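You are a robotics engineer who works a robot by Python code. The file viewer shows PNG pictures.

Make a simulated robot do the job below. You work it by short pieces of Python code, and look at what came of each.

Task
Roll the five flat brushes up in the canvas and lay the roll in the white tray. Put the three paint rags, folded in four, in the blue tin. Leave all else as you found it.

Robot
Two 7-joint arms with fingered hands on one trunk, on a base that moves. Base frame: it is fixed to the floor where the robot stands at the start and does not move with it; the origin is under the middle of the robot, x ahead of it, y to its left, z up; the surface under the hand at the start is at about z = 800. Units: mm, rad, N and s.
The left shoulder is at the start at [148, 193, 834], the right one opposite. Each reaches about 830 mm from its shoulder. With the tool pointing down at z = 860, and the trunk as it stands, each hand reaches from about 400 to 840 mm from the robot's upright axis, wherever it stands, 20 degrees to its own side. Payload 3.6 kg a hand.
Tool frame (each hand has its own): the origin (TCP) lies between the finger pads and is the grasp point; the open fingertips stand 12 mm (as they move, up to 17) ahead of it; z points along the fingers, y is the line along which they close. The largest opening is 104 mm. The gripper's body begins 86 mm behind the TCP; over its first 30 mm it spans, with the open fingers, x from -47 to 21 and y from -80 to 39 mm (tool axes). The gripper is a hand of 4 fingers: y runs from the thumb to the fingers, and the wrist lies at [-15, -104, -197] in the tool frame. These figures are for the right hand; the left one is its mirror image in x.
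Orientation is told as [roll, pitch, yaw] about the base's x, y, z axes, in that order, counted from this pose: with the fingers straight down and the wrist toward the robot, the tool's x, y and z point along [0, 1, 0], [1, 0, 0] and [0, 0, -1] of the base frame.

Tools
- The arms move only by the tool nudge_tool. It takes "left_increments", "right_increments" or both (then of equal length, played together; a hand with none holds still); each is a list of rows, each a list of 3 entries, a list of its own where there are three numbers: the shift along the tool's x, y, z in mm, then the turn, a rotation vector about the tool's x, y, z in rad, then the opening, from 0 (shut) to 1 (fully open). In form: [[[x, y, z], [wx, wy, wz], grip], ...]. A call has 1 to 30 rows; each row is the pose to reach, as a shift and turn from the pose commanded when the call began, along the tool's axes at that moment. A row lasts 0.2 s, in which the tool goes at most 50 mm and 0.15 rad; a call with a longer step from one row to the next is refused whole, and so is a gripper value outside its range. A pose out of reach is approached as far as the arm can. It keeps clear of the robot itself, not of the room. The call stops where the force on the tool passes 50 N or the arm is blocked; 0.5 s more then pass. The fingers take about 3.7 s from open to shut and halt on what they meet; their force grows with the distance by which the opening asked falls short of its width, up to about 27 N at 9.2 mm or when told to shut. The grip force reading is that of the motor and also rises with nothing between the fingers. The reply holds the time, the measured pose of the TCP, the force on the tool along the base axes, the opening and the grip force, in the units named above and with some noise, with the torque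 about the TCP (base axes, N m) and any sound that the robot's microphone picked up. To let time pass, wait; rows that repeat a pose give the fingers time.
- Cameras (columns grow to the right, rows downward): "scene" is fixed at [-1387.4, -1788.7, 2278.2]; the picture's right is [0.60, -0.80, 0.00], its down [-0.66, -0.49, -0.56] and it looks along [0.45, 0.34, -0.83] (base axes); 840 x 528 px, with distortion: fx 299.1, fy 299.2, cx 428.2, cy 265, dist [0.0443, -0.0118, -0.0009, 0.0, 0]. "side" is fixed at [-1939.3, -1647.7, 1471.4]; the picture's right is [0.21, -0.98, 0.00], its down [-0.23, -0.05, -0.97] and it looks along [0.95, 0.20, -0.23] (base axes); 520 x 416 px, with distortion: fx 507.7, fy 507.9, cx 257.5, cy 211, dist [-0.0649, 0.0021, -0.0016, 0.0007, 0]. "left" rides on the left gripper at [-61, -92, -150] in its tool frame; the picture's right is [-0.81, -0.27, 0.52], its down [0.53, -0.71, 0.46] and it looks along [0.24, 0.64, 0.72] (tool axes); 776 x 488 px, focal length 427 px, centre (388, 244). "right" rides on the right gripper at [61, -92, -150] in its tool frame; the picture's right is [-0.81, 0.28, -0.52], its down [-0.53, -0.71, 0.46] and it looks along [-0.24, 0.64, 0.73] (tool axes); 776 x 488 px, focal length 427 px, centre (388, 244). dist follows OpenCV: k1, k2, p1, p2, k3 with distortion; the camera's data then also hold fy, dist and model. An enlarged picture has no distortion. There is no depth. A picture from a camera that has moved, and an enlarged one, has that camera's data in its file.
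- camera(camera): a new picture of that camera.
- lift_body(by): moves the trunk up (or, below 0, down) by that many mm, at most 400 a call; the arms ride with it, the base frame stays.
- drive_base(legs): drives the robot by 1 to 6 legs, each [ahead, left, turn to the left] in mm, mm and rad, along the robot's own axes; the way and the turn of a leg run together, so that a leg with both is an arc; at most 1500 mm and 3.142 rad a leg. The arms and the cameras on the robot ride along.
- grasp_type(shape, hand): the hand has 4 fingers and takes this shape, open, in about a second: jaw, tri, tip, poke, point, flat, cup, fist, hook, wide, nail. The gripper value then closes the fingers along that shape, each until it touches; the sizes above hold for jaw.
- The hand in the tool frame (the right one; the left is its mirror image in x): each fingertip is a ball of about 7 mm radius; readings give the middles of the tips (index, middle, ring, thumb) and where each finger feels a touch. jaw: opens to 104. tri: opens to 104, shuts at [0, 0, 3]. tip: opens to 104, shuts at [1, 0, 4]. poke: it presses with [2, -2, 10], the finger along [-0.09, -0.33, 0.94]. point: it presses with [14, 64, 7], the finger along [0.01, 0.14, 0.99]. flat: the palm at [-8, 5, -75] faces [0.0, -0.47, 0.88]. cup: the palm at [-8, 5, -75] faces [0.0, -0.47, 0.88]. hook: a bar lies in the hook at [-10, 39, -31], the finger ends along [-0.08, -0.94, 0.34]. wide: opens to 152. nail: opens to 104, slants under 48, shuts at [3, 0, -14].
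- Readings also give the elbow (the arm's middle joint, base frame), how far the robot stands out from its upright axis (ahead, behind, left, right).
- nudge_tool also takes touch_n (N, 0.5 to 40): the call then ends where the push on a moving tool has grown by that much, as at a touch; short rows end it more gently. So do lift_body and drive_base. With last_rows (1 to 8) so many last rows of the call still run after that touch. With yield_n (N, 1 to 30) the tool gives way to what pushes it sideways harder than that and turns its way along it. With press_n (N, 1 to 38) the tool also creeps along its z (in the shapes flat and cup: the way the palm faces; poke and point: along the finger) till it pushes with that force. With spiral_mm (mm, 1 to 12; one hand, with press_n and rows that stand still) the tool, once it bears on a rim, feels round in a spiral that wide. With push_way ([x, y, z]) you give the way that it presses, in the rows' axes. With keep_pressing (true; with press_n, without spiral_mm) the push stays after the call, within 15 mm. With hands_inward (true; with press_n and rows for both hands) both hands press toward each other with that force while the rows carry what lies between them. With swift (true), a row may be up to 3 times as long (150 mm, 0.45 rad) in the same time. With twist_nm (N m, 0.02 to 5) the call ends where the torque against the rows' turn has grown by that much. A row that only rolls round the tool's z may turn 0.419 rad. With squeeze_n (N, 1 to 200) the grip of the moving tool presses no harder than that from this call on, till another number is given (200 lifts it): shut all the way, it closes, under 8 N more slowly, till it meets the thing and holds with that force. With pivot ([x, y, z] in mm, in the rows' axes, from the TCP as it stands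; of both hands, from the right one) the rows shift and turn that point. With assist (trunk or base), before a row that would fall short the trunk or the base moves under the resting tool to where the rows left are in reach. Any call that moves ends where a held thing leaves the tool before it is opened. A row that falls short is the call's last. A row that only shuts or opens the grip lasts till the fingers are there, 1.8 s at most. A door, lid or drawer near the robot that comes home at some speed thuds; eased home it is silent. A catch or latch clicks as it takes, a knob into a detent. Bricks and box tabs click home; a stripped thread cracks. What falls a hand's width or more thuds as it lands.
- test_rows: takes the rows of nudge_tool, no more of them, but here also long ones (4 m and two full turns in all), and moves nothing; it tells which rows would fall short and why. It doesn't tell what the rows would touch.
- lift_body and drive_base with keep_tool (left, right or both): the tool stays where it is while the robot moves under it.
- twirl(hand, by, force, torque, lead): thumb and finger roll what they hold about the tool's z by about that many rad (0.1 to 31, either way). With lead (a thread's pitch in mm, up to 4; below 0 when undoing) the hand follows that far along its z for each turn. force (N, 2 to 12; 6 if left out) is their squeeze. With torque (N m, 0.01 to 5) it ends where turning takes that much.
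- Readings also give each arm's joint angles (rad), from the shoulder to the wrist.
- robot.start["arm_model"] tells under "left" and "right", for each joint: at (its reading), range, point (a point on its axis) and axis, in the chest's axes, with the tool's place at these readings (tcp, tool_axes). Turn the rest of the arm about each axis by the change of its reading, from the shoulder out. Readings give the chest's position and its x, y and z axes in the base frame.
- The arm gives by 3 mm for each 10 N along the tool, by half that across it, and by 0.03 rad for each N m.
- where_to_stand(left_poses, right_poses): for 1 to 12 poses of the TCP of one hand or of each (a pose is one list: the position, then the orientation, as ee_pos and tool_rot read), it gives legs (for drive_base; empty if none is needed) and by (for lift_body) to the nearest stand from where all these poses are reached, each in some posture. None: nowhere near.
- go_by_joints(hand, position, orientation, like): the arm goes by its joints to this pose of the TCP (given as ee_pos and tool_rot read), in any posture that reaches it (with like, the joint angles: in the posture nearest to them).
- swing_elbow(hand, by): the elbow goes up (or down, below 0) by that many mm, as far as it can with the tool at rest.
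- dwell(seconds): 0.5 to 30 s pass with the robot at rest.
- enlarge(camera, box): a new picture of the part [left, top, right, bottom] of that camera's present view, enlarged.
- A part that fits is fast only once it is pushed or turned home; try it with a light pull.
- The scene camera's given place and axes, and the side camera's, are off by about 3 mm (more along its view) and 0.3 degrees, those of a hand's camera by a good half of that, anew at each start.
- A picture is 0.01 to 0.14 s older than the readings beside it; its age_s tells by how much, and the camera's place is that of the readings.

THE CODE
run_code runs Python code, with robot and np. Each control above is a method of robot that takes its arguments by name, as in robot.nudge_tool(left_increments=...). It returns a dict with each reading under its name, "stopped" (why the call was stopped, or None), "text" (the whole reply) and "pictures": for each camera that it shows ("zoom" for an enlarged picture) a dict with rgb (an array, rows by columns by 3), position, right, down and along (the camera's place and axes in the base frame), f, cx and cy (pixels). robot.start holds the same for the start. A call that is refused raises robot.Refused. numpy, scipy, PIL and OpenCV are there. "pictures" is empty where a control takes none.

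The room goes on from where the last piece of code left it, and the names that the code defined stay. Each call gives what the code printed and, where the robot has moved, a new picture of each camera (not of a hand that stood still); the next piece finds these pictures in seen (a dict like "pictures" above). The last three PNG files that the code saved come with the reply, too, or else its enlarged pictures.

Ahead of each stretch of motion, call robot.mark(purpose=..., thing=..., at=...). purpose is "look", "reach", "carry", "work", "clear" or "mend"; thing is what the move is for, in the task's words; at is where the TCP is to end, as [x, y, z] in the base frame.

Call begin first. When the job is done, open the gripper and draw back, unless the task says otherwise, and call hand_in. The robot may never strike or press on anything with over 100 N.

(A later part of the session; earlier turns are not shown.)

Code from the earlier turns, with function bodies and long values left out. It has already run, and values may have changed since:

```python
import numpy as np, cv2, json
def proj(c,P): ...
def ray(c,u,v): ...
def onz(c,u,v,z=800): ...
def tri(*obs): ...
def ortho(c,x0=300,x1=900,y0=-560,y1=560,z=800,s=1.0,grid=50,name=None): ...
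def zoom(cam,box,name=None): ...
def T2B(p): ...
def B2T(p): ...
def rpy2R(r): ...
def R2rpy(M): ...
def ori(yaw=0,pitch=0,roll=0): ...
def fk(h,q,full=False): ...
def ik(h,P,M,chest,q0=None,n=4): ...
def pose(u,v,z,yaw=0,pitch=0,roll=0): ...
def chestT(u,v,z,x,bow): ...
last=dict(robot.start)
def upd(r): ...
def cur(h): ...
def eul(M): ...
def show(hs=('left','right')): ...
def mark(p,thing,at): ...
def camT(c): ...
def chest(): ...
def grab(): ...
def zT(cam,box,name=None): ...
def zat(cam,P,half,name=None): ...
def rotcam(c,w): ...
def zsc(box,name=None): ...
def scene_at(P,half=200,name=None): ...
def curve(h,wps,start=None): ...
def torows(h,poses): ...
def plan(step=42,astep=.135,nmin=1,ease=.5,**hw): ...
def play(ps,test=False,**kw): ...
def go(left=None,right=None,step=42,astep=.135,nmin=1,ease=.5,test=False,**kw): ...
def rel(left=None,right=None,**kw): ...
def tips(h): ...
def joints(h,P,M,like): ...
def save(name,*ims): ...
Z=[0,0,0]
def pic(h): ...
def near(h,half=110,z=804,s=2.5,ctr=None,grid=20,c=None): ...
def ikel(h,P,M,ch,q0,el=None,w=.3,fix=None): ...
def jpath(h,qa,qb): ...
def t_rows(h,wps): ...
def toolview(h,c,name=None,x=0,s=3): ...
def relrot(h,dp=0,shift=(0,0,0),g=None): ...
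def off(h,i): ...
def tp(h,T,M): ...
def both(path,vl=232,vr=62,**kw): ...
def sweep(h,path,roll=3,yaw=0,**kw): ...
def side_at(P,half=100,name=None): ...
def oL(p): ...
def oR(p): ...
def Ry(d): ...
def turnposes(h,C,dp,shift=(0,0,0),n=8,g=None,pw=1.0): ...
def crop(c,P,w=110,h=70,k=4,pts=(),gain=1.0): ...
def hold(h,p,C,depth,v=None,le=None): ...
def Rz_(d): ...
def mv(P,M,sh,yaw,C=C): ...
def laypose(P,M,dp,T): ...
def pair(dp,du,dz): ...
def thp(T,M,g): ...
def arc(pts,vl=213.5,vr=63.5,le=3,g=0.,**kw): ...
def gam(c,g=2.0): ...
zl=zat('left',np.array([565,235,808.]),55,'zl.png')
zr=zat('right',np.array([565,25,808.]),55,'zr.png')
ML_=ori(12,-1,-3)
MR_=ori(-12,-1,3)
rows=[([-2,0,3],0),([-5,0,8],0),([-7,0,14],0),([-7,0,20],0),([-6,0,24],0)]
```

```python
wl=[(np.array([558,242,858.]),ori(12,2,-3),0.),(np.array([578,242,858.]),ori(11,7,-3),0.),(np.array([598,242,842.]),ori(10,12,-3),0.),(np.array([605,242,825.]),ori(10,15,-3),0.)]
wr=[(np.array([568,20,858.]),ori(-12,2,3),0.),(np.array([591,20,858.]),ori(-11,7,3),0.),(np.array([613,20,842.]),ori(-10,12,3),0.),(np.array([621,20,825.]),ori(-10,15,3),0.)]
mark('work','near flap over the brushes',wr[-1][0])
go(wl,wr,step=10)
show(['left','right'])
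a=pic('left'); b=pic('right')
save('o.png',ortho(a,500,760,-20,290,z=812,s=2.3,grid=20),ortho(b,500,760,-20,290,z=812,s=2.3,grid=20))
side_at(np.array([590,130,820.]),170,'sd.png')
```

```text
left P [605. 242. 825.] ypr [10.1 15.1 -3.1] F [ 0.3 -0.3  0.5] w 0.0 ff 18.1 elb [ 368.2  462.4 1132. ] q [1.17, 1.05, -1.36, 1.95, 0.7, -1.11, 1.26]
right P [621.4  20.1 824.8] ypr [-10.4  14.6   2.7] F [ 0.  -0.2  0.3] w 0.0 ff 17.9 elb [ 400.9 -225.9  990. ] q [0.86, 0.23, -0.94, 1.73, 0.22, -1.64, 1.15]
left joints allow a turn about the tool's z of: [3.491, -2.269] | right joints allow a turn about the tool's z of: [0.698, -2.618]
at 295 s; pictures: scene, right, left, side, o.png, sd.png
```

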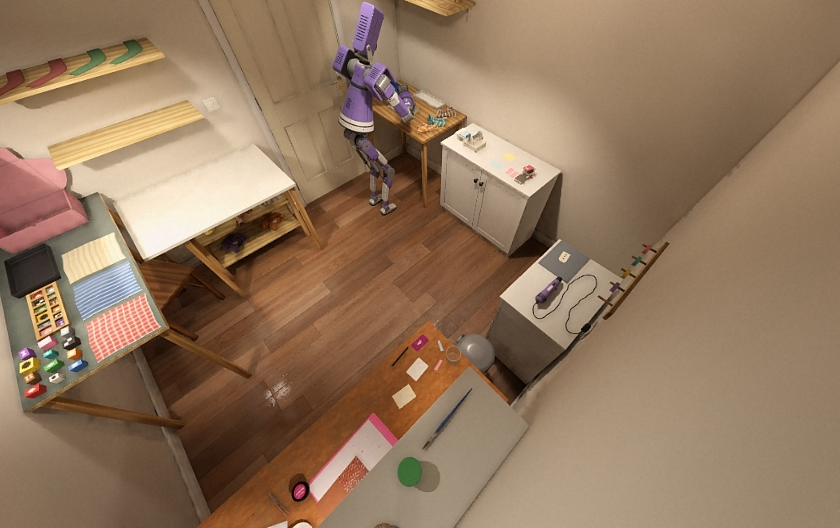

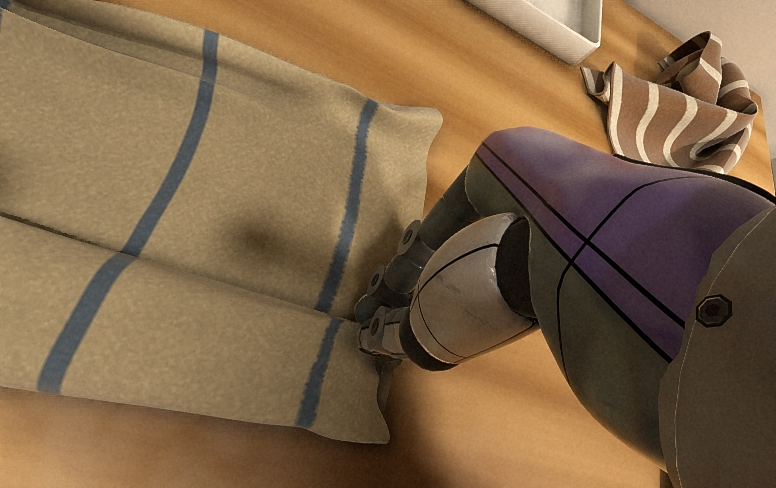

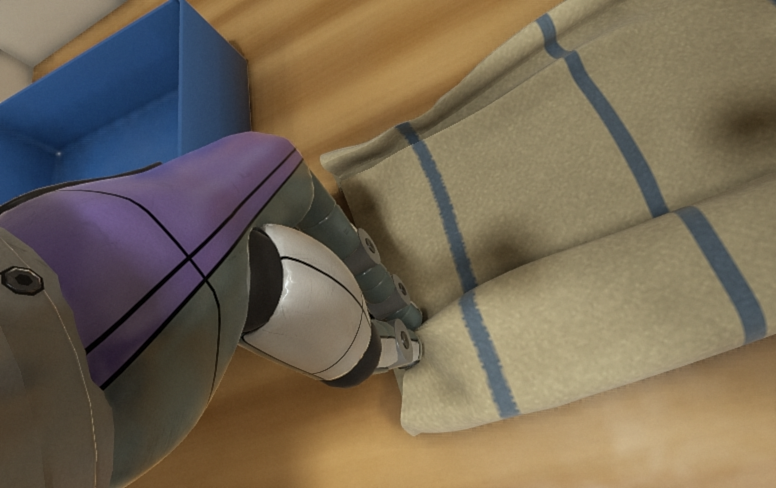

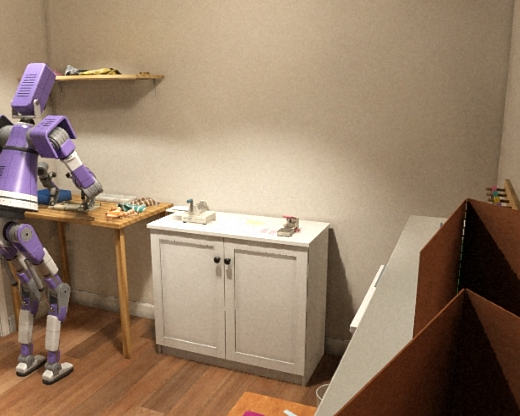

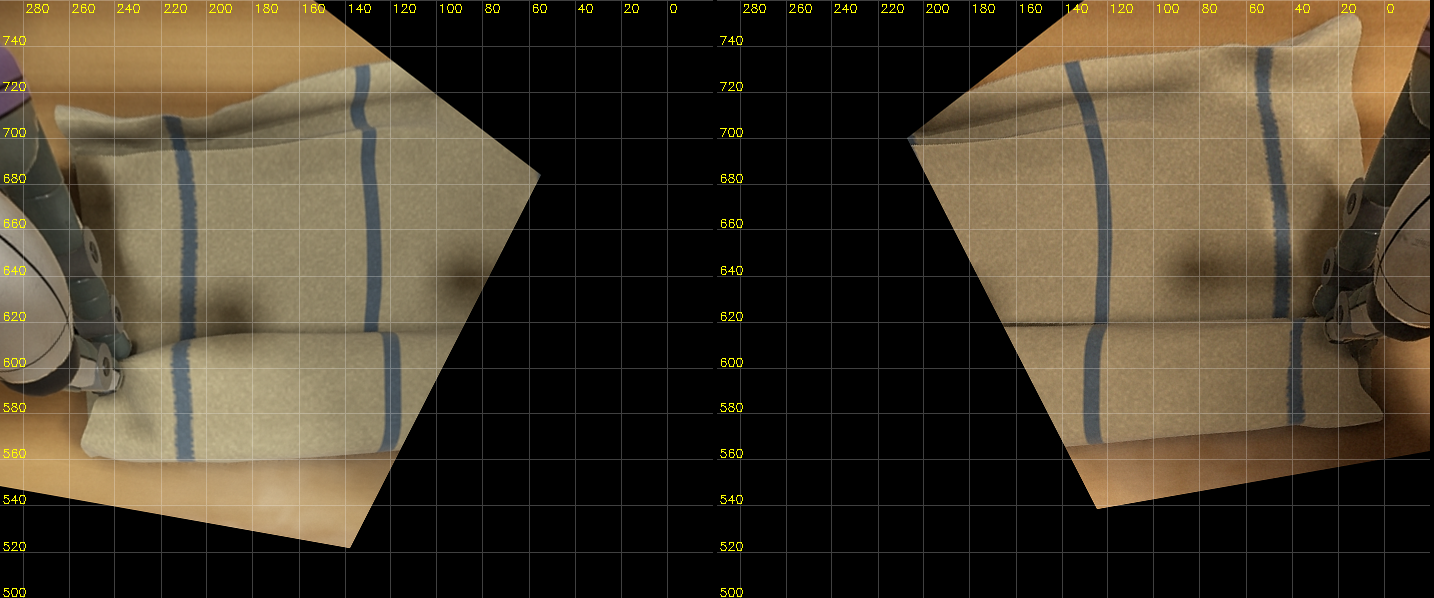

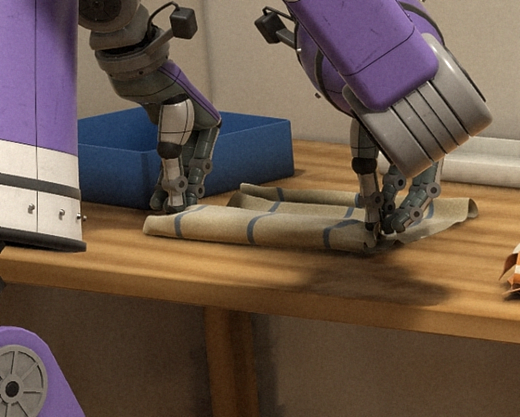

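```python
mark('clear','near flap',cur('right')[0]+[0,0,25])
rows=[([1,0,-4],0),([1,0,-7],0),([2,0,-7],.1),([3,0,-6],.2),([3,0,-3],.28),([4,0,8],.3)]
rel(left=rows,right=rows)
mark('reach','far edge of the canvas',[735,58,840])
go([(np.array([635,232,850.]),ori(5,7,-3),.3),(np.array([705,214,842.]),ori(0,0,-3),.3)],
   [(np.array([655,32,850.]),ori(-5,7,3),.3),(np.array([735,58,842.]),ori(0,0,3),.3)],step=28)
show(['left','right'])
a=pic('left'); b=pic('right')
save('o.png',ortho(a,560,800,-20,290,z=810,s=2.3,grid=20),ortho(b,560,800,-20,290,z=810,s=2.3,grid=20))
side_at(np.array([650,130,820.]),170,'sd.png')
```

```text
left P [705.4 213.8 842.7] ypr [-0.  -0.1 -3.1] F [ 0.  -0.1 -0.2] w 30.0 ff 0.1 elb [ 402.6  435.1 1119. ] q [1.24, 0.9, -1.36, 1.77, 0.53, -0.93, 1.14]
right P [735.1  58.5 841.9] ypr [0.2 0.4 3.1] F [0.2 0.2 0.1] w 32.3 ff 0.1 elb [ 448.4 -190.8 1023. ] q [1.05, 0.12, -1.0, 1.39, 0.15, -1.29, 0.99]
left joints allow a turn about the tool's z of: [0.524, -0.698] | right joints allow a turn about the tool's z of: [1.222, -1.745]
at 298 s; pictures: scene, right, left, side, o.png, sd.png
```

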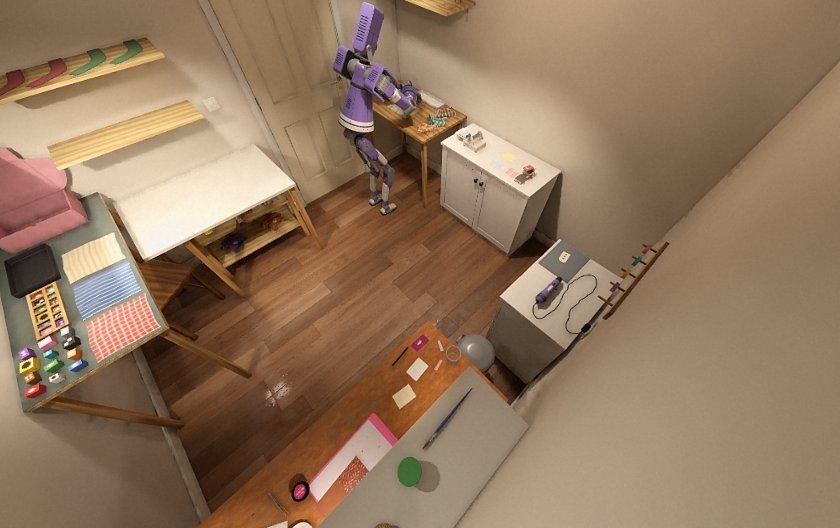

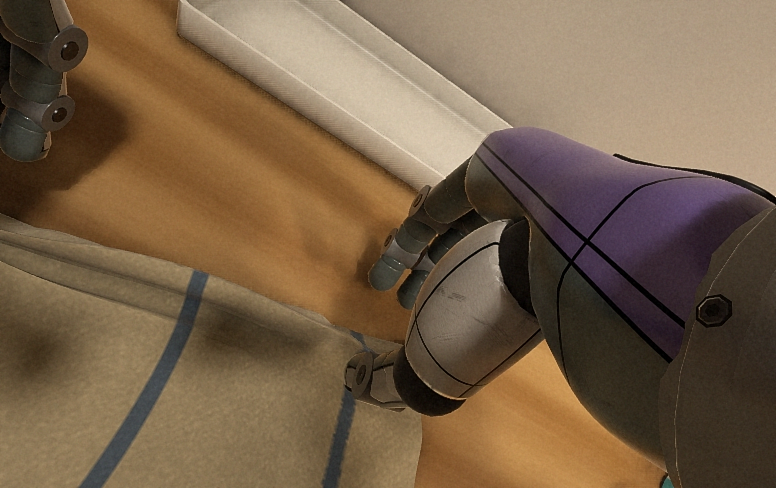

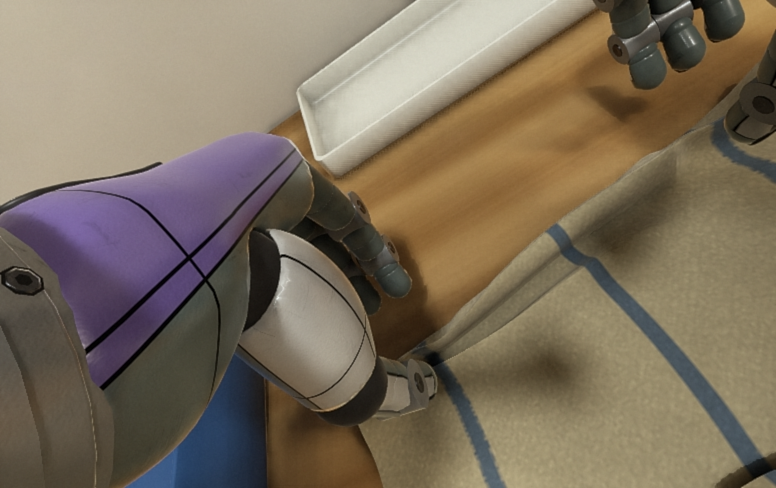

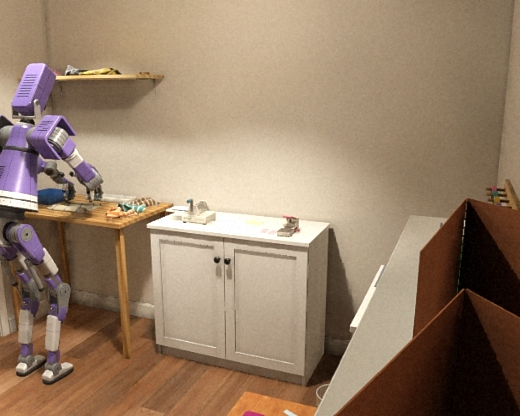

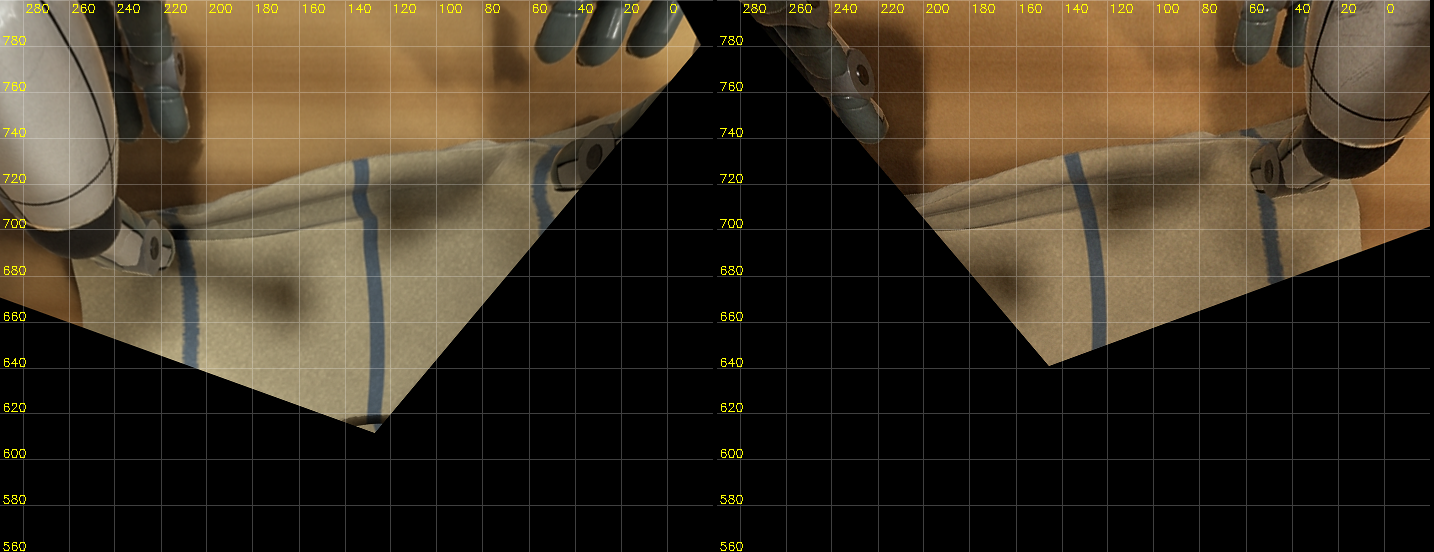

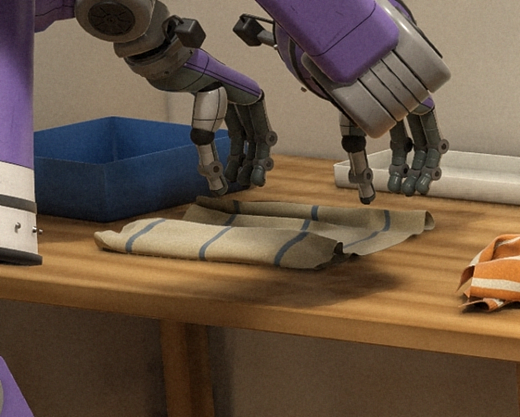

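```python
ML_=ori(4,0,-3); MR_=ori(3,0,3)
mark('reach','far edge of the canvas',[737,58,814])
go([(np.array([713,212,828.]),ML_,.22),(np.array([713,212,813.]),ML_,.22)],[(np.array([737,58,828.]),MR_,.28),(np.array([737,58,813.]),MR_,.28)],step=12)
print(B2T(last['left_force']),B2T(last['right_force']))
r=rel(left=[(Z,0)]*2,right=[(Z,0)]*2,squeeze_n=18)
mark('work','far edge of the canvas',[748,58,836])
rows=lambda k:[([1*k,0,3],0),([3*k,0,8],0),([6*k,0,14],0),([9*k,0,19],0),([10*k,0,22],0)]
r=rel(left=rows(2.5),right=rows(.8))
show(['left','right'])
```

```text
[ 0.3 -0.6  0.5] [0.4 0.3 0.1]
left P [737.8 211.5 834.9] ypr [ 3.8  0.2 -2.9] F [-0.4 -0.3 -0.2] w 0.0 ff 18.0 elb [ 422.   412.2 1109. ] q [1.25, 0.81, -1.33, 1.62, 0.54, -0.95, 1.13]
right P [744.7  58.  834.7] ypr [ 2.9 -0.3  3.1] F [0.3 0.3 0.2] w 0.0 ff 18.0 elb [ 450.4 -190.4 1024. ] q [1.06, 0.12, -1.0, 1.34, 0.17, -1.22, 0.94]
left joints allow a turn about the tool's z of: [0.524, -2.094] | right joints allow a turn about the tool's z of: [1.222, -1.571]
at 304 s; pictures: scene, right, left, side
```

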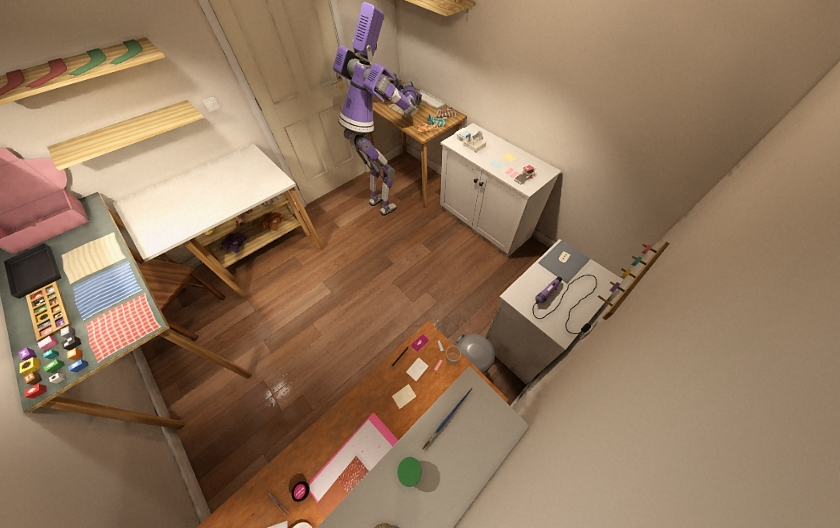

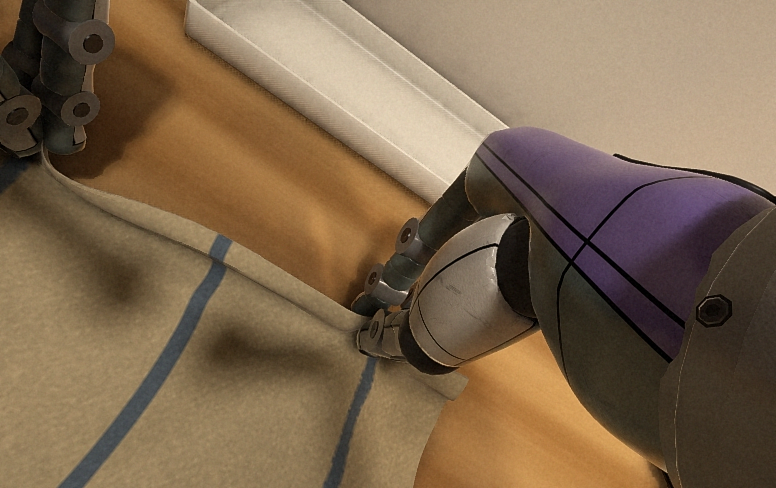

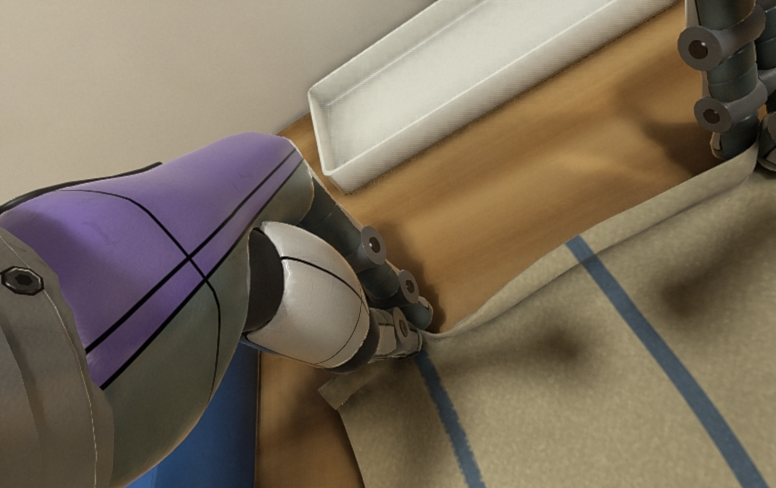

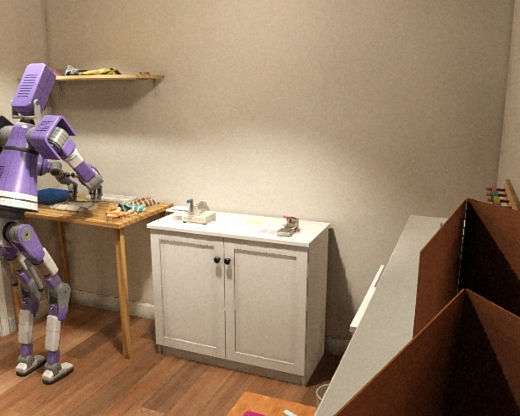

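```python
sd=side_at(np.array([650,130,820.]),170,'sd.png')
sc=scene_at(np.array([650,130,820.]),200,'sc.png')
a=pic('left'); b=pic('right')
save('o.png',ortho(sc,520,800,-20,290,z=812,s=2.3,grid=20),ortho(b,520,800,-20,290,z=812,s=2.3,grid=20))
```

```text
at 306 s; pictures: sd.png, sc.png, o.png
```

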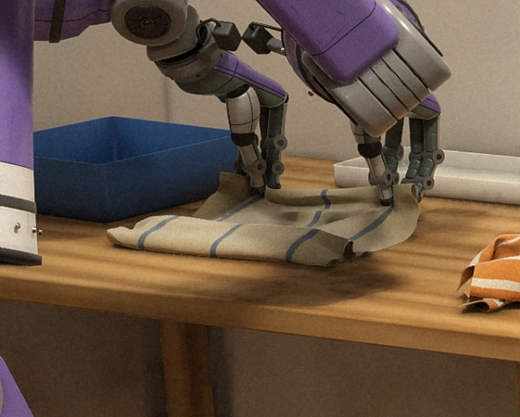

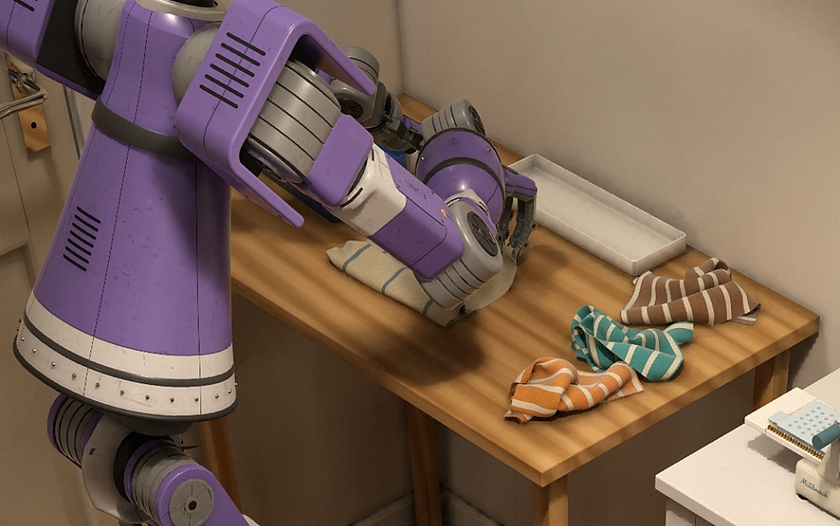

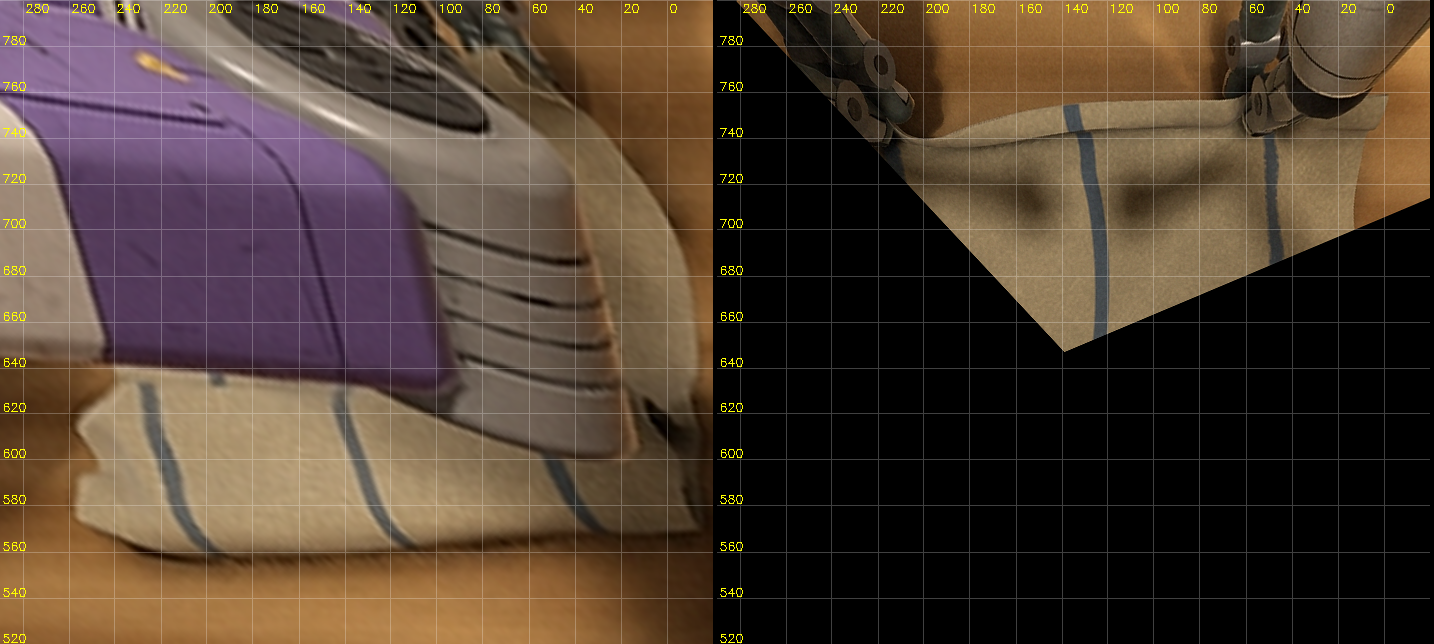

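```python
def arc2(pts,du=3,vl=211,vr=59,**kw):
    return go([(np.array([p[0]-du,vl,p[1]],float),ori(3,p[2],-3),0.) for p in pts],[(np.array([p[0]+du,vr,p[1]],float),ori(3,p[2],3),0.) for p in pts],**kw)
mark('work','canvas round the brushes',[528,59,840])
arc2([(720,876,-2),(674,915,-5),(623,927,-8),(572,913,-11),(537,878,-14),(526,842,-16)],step=18)
show(['left','right'])
a=pic('left'); b=pic('right')
save('o.png',ortho(a,470,690,-20,290,z=818,s=2.3,grid=20),ortho(b,470,690,-20,290,z=818,s=2.3,grid=20))
sd=side_at(np.array([580,130,820.]),170,'sd.png')
```

```text
left P [522.8 210.4 841.3] ypr [  3.2 -15.8  -3. ] F [-0.1 -0.2 -0.4] w 0.0 ff 18.7 elb [ 294.4  482.5 1116. ] q [0.77, 1.17, -1.49, 2.36, -0.45, -1.21, 1.77]
right P [528.9  59.3 842.3] ypr [  2.9 -15.8   3. ] F [1.  0.3 0.4] w 0.0 ff 18.3 elb [ 342.9 -258.8  967. ] q [0.7, 0.35, -1.4, 2.09, -0.48, -1.56, 1.36]
left joints allow a turn about the tool's z of: [1.396, -1.222] | right joints allow a turn about the tool's z of: [1.047, -2.094]
at 311 s; pictures: scene, right, left, side, o.png, sd.png
```

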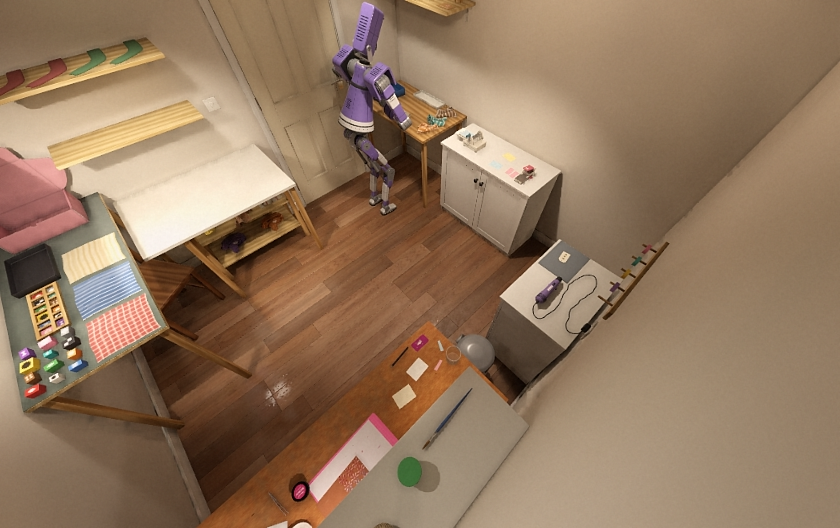

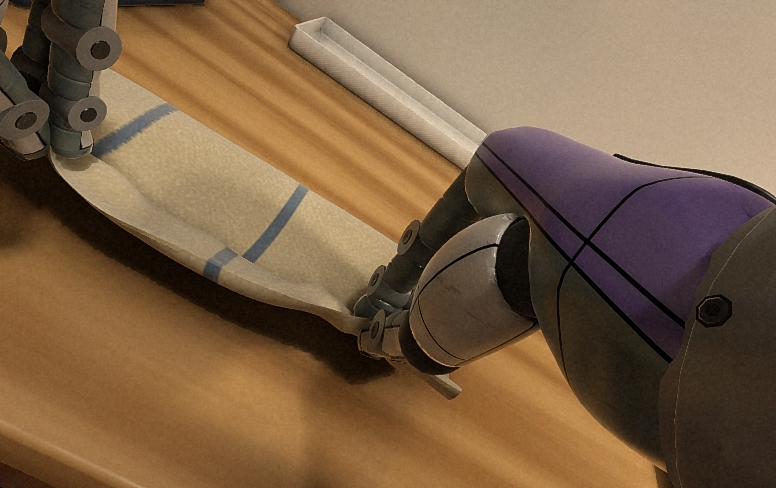

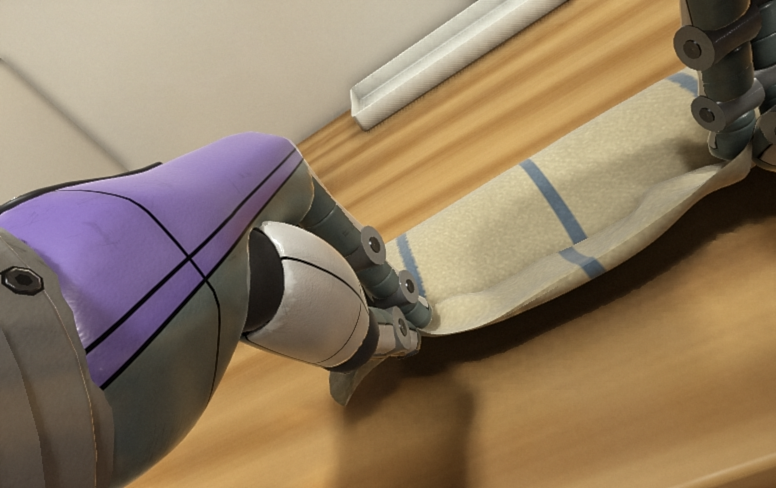

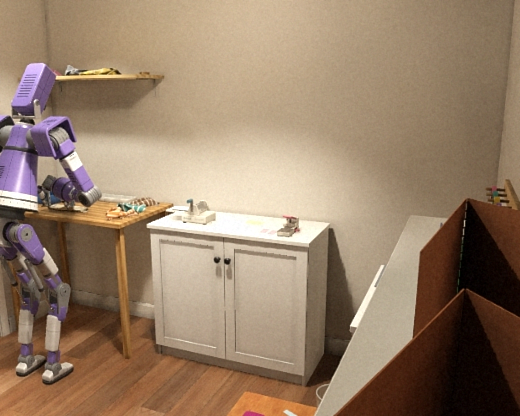

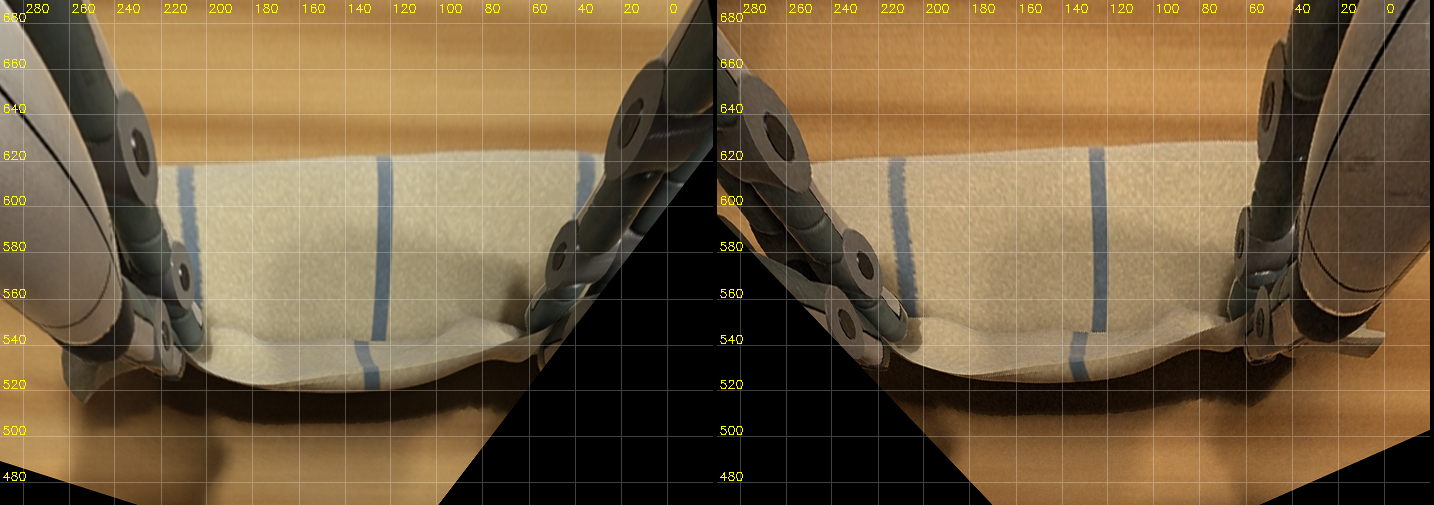

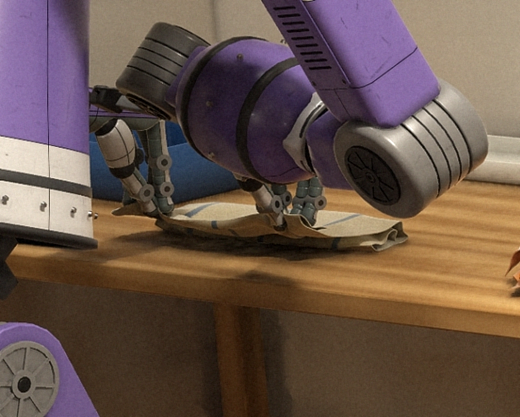

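```python
mark('work','canvas round the brushes',[531,59,815])
arc2([(526,826,-17),(529,815,-18)],step=10)
mark('clear','canvas',[520,59,850])
rows=[([-1,0,1],.1),([-3,0,2],.2),([-4,0,4],.28),([-5,0,14],.3)]
rel(left=rows,right=rows)
go([(np.array([522,225,860.]),ori(3,-12,-4),.3),(np.array([560,275,905.]),ori(3,0,-8),.4)],
   [(np.array([530,70,858.]),ori(3,-20,3),.5),(np.array([565,128,868.]),ori(2,-28,3),.66)],step=22)
show(['left','right'])
a=pic('left'); b=pic('right')
save('o.png',ortho(a,470,690,-20,290,z=815,s=2.3,grid=20),ortho(b,470,690,-20,290,z=815,s=2.3,grid=20))
sd=side_at(np.array([580,130,820.]),170,'sd.png')
```

```text
left P [560.6 274.9 905.2] ypr [ 3.   0.2 -8.1] F [ 0.  -0.7 -0.2] w 41.2 ff 0.0 elb [ 278.4  514.2 1208. ] q [1.09, 1.46, -1.33, 2.34, 0.46, -0.85, 1.38]
right P [565.6 128.3 869. ] ypr [  1.8 -28.2   3.1] F [1.5 0.1 0.5] w 67.6 ff 0.2 elb [ 363.1 -191.1  964. ] q [0.76, 0.13, -1.47, 1.87, -0.69, -1.56, 1.41]
left joints allow a turn about the tool's z of: [0.349, -1.92] | right joints allow a turn about the tool's z of: [0.873, -2.269]
at 315 s; pictures: scene, right, left, side, o.png, sd.png
```

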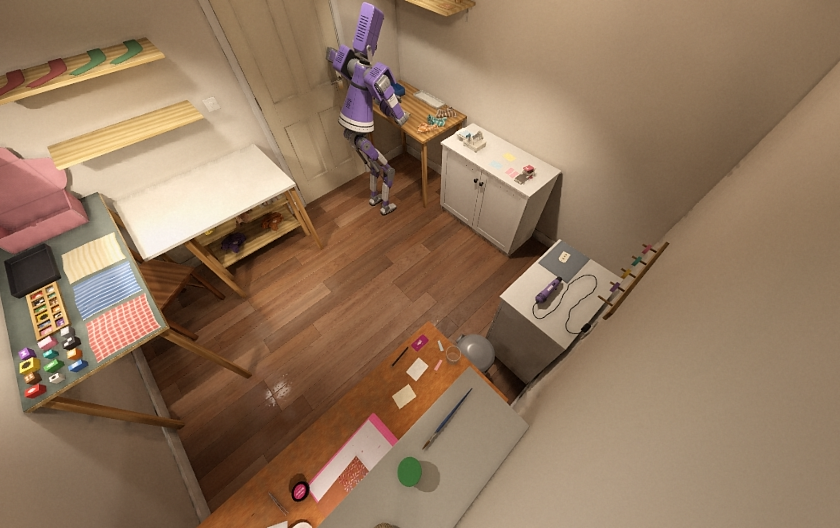

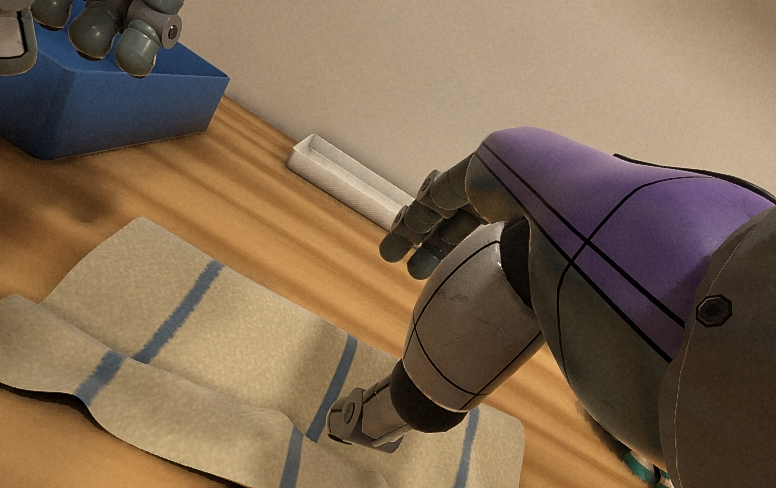

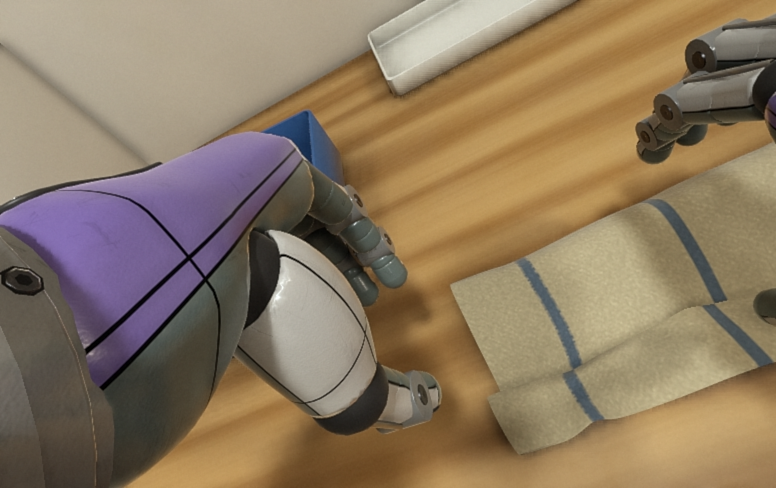

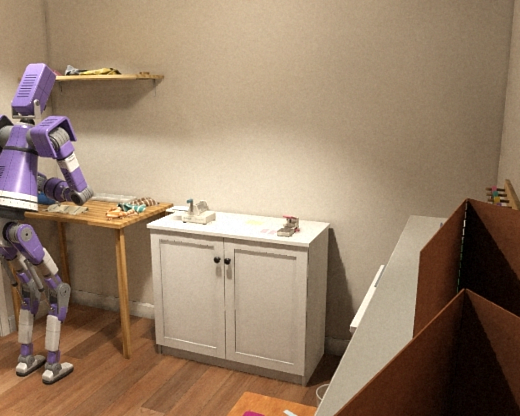

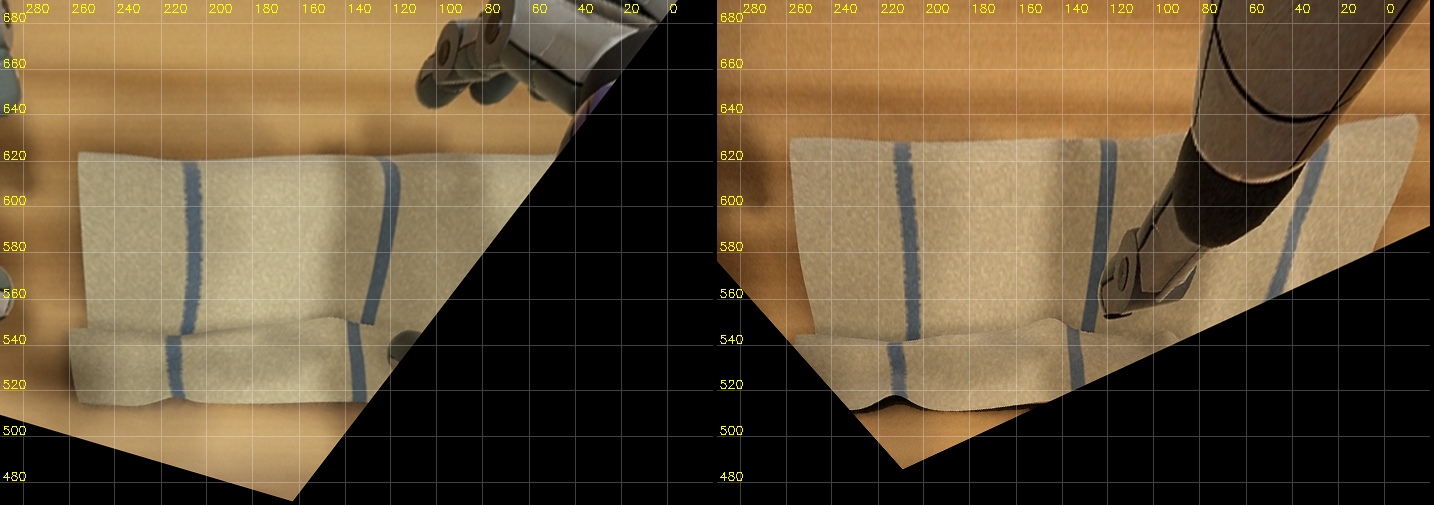

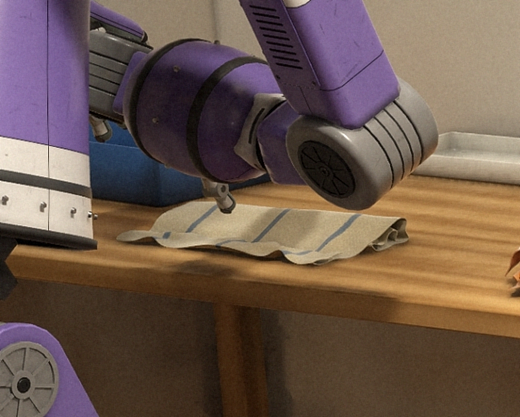

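```python
M=ori(1,-3,2)
mark('reach','the roll',[597,134,814])
go(left=[(np.array([590,285,905.]),ori(3,0,-8),.4)],right=[(np.array([592,134,850.]),ori(1,-8,2),.6),(np.array([597,134,830.]),M,.58),(np.array([597,134,814.5]),M,.58)],step=14)
print(B2T(last['right_force']),tips('right'))
mark('work','the roll',[597,134,813])
r=rel(right=[([0,0,-.5],.45),([0,0,-1],.3),([0,0,-1.2],0),([0,0,-1.2],0)],squeeze_n=9)
show(['left','right']); print(tips('right'))
sd=side_at(np.array([590,130,820.]),170,'sd.png')
```

```text
[0.1 0.4 0.7] [[634.1 140.5 812.1]
 [635.2 123.3 812.2]
 [635.1 106.8 814.9]
 [558.7 133.7 810. ]]
left P [589.  285.1 904.7] ypr [ 3.   0.1 -8.1] F [ 0.1 -0.5  0. ] w 41.2 ff 0.0 elb [ 289.2  511.  1201. ] q [1.12, 1.42, -1.3, 2.24, 0.55, -0.82, 1.29]
right P [596.9 134.4 815.6] ypr [ 1.  -2.7  2.2] F [ 0.3 -0.4  4.5] w 46.3 ff 8.6 elb [ 383.8 -159.9  975. ] q [0.81, 0.03, -1.2, 1.64, -0.18, -1.49, 1.21]
right_touch: [-, -, [-28.1, 22.1, 2.3], [-0.1, -25.4, 4.8]] | right joints allow a turn about the tool's z of: [0.873, -2.967]
[[626.7 140.7 813.4]
 [625.8 123.6 813.7]
 [626.  107.  815.6]
 [566.8 133.8 811.2]]
at 319 s; pictures: scene, right, left, side, sd.png
```

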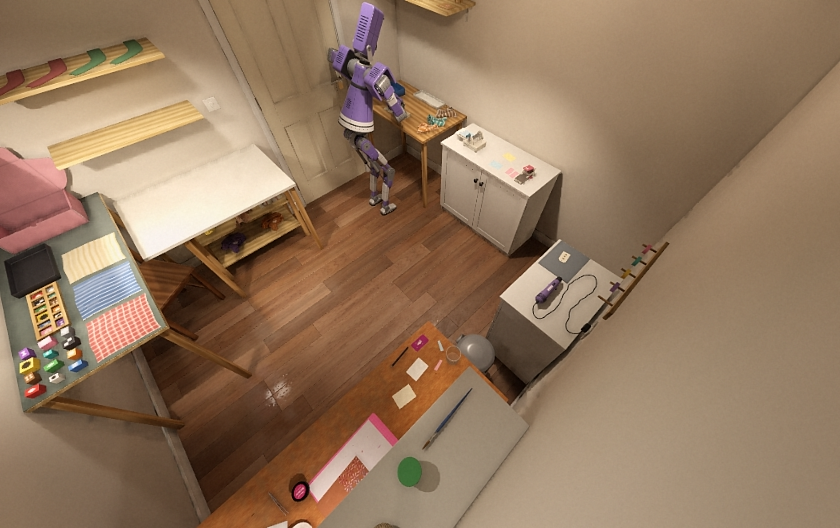

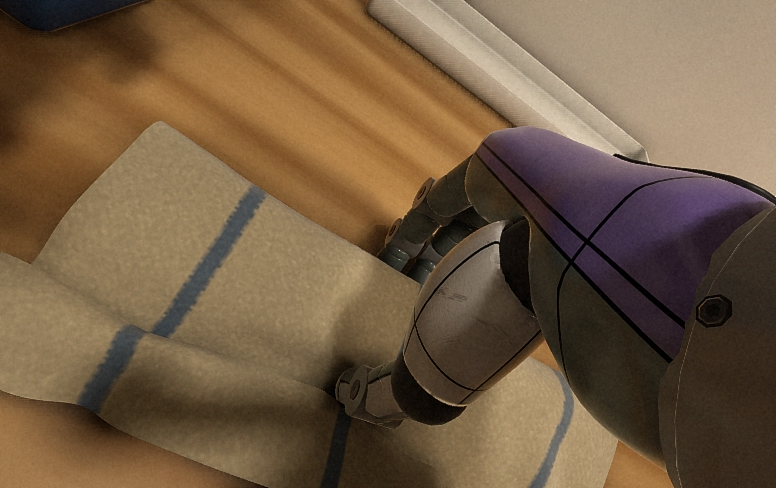

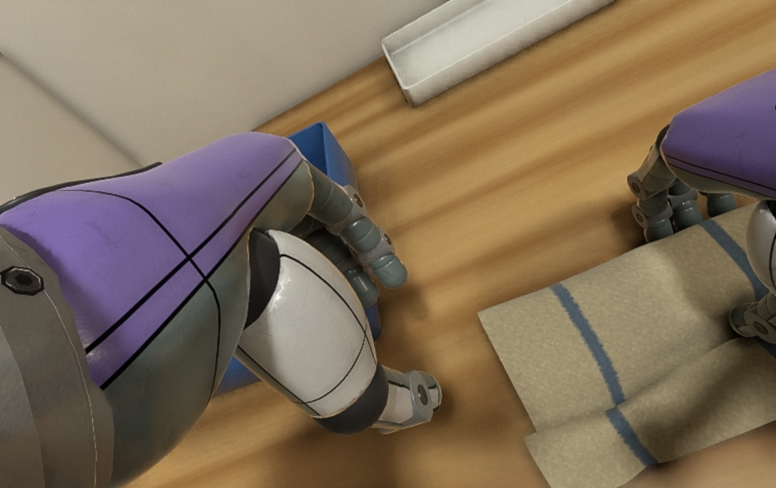

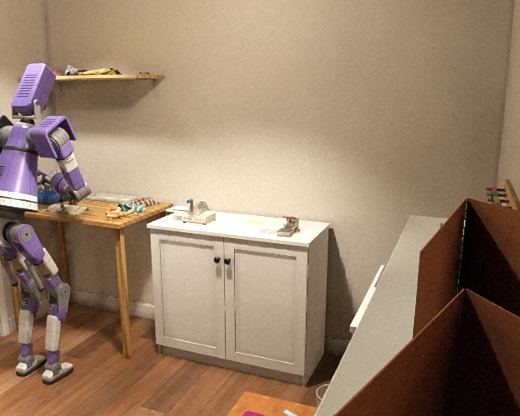

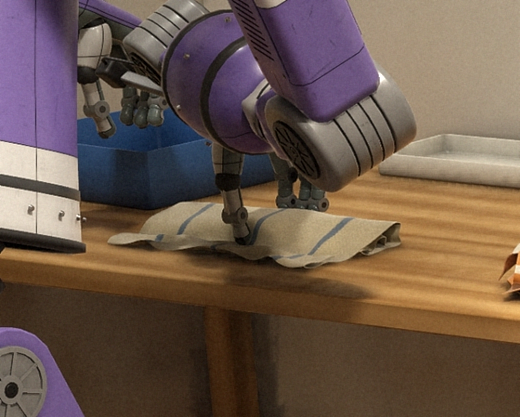

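```python
M=ori(1,3,1)
mark('work','the roll',[596,134,812.5])
go(right=[(np.array([596,134,814.5]),ori(1,-1,2),.52),(np.array([596,134,812.8]),M,.52)],nmin=4)
print(B2T(last['right_force']),tips('right'))
r=rel(right=[(Z,0)]*3,squeeze_n=13,press_n=3)
show(['right']); print(tips('right'))
sd=side_at(np.array([590,100,820.]),140,'sd.png')
```

```text
[-0.8 -0.2  6. ] [[630.  140.6 807.3]
 [629.3 123.4 809.4]
 [631.9 108.3 809.8]
 [561.2 133.6 811.2]]
right P [596.1 133.9 816.1] ypr [1.1 3.2 1. ] F [1.5 0.5 6.5] w 33.5 ff 7.7 elb [ 391.2 -150.4  980. ] q [0.84, -0.0, -1.15, 1.6, -0.08, -1.54, 1.15]
left_mean force: [0.0, -0.58, -0.02] | right_mean force: [0.79, 0.07, 4.89] | right_touch: [-, -, -, [1.0, -41.9, 9.0]] | right joints allow a turn about the tool's z of: [0.873, -2.618]
[[609.2 140.1 810.9]
 [607.7 123.2 811.1]
 [605.1 106.  814.2]
 [551.9 134.3 815.2]]
at 325 s; pictures: scene, right, side, sd.png
```

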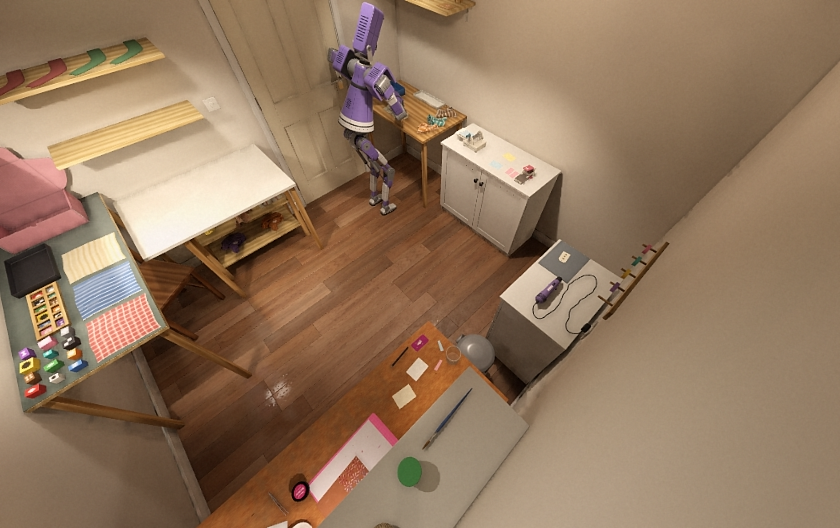

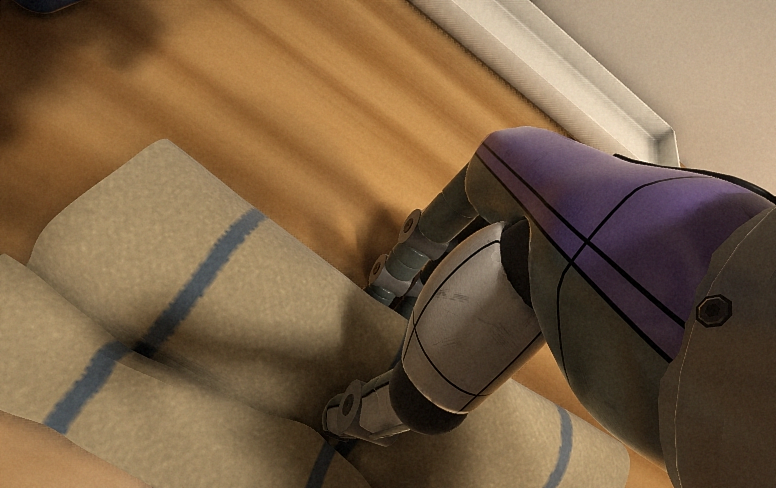

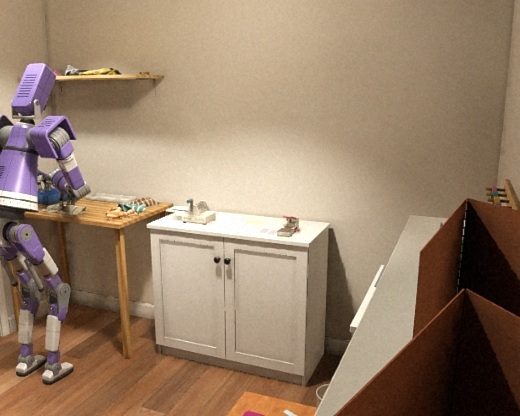

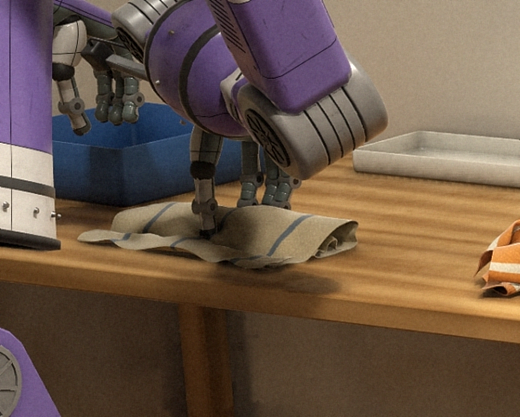

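```python
a=pic('left'); b=pic('right')
save('o.png',ortho(a,460,660,-10,290,z=812,s=2.4,grid=20),ortho(b,460,660,-10,290,z=812,s=2.4,grid=20))
sd=side_at(np.array([570,20,812.]),60,'sd.png'); sc=scene_at(np.array([570,60,812.]),110,'sc.png')
```

```text
at 331 s; pictures: o.png, sd.png, sc.png
```

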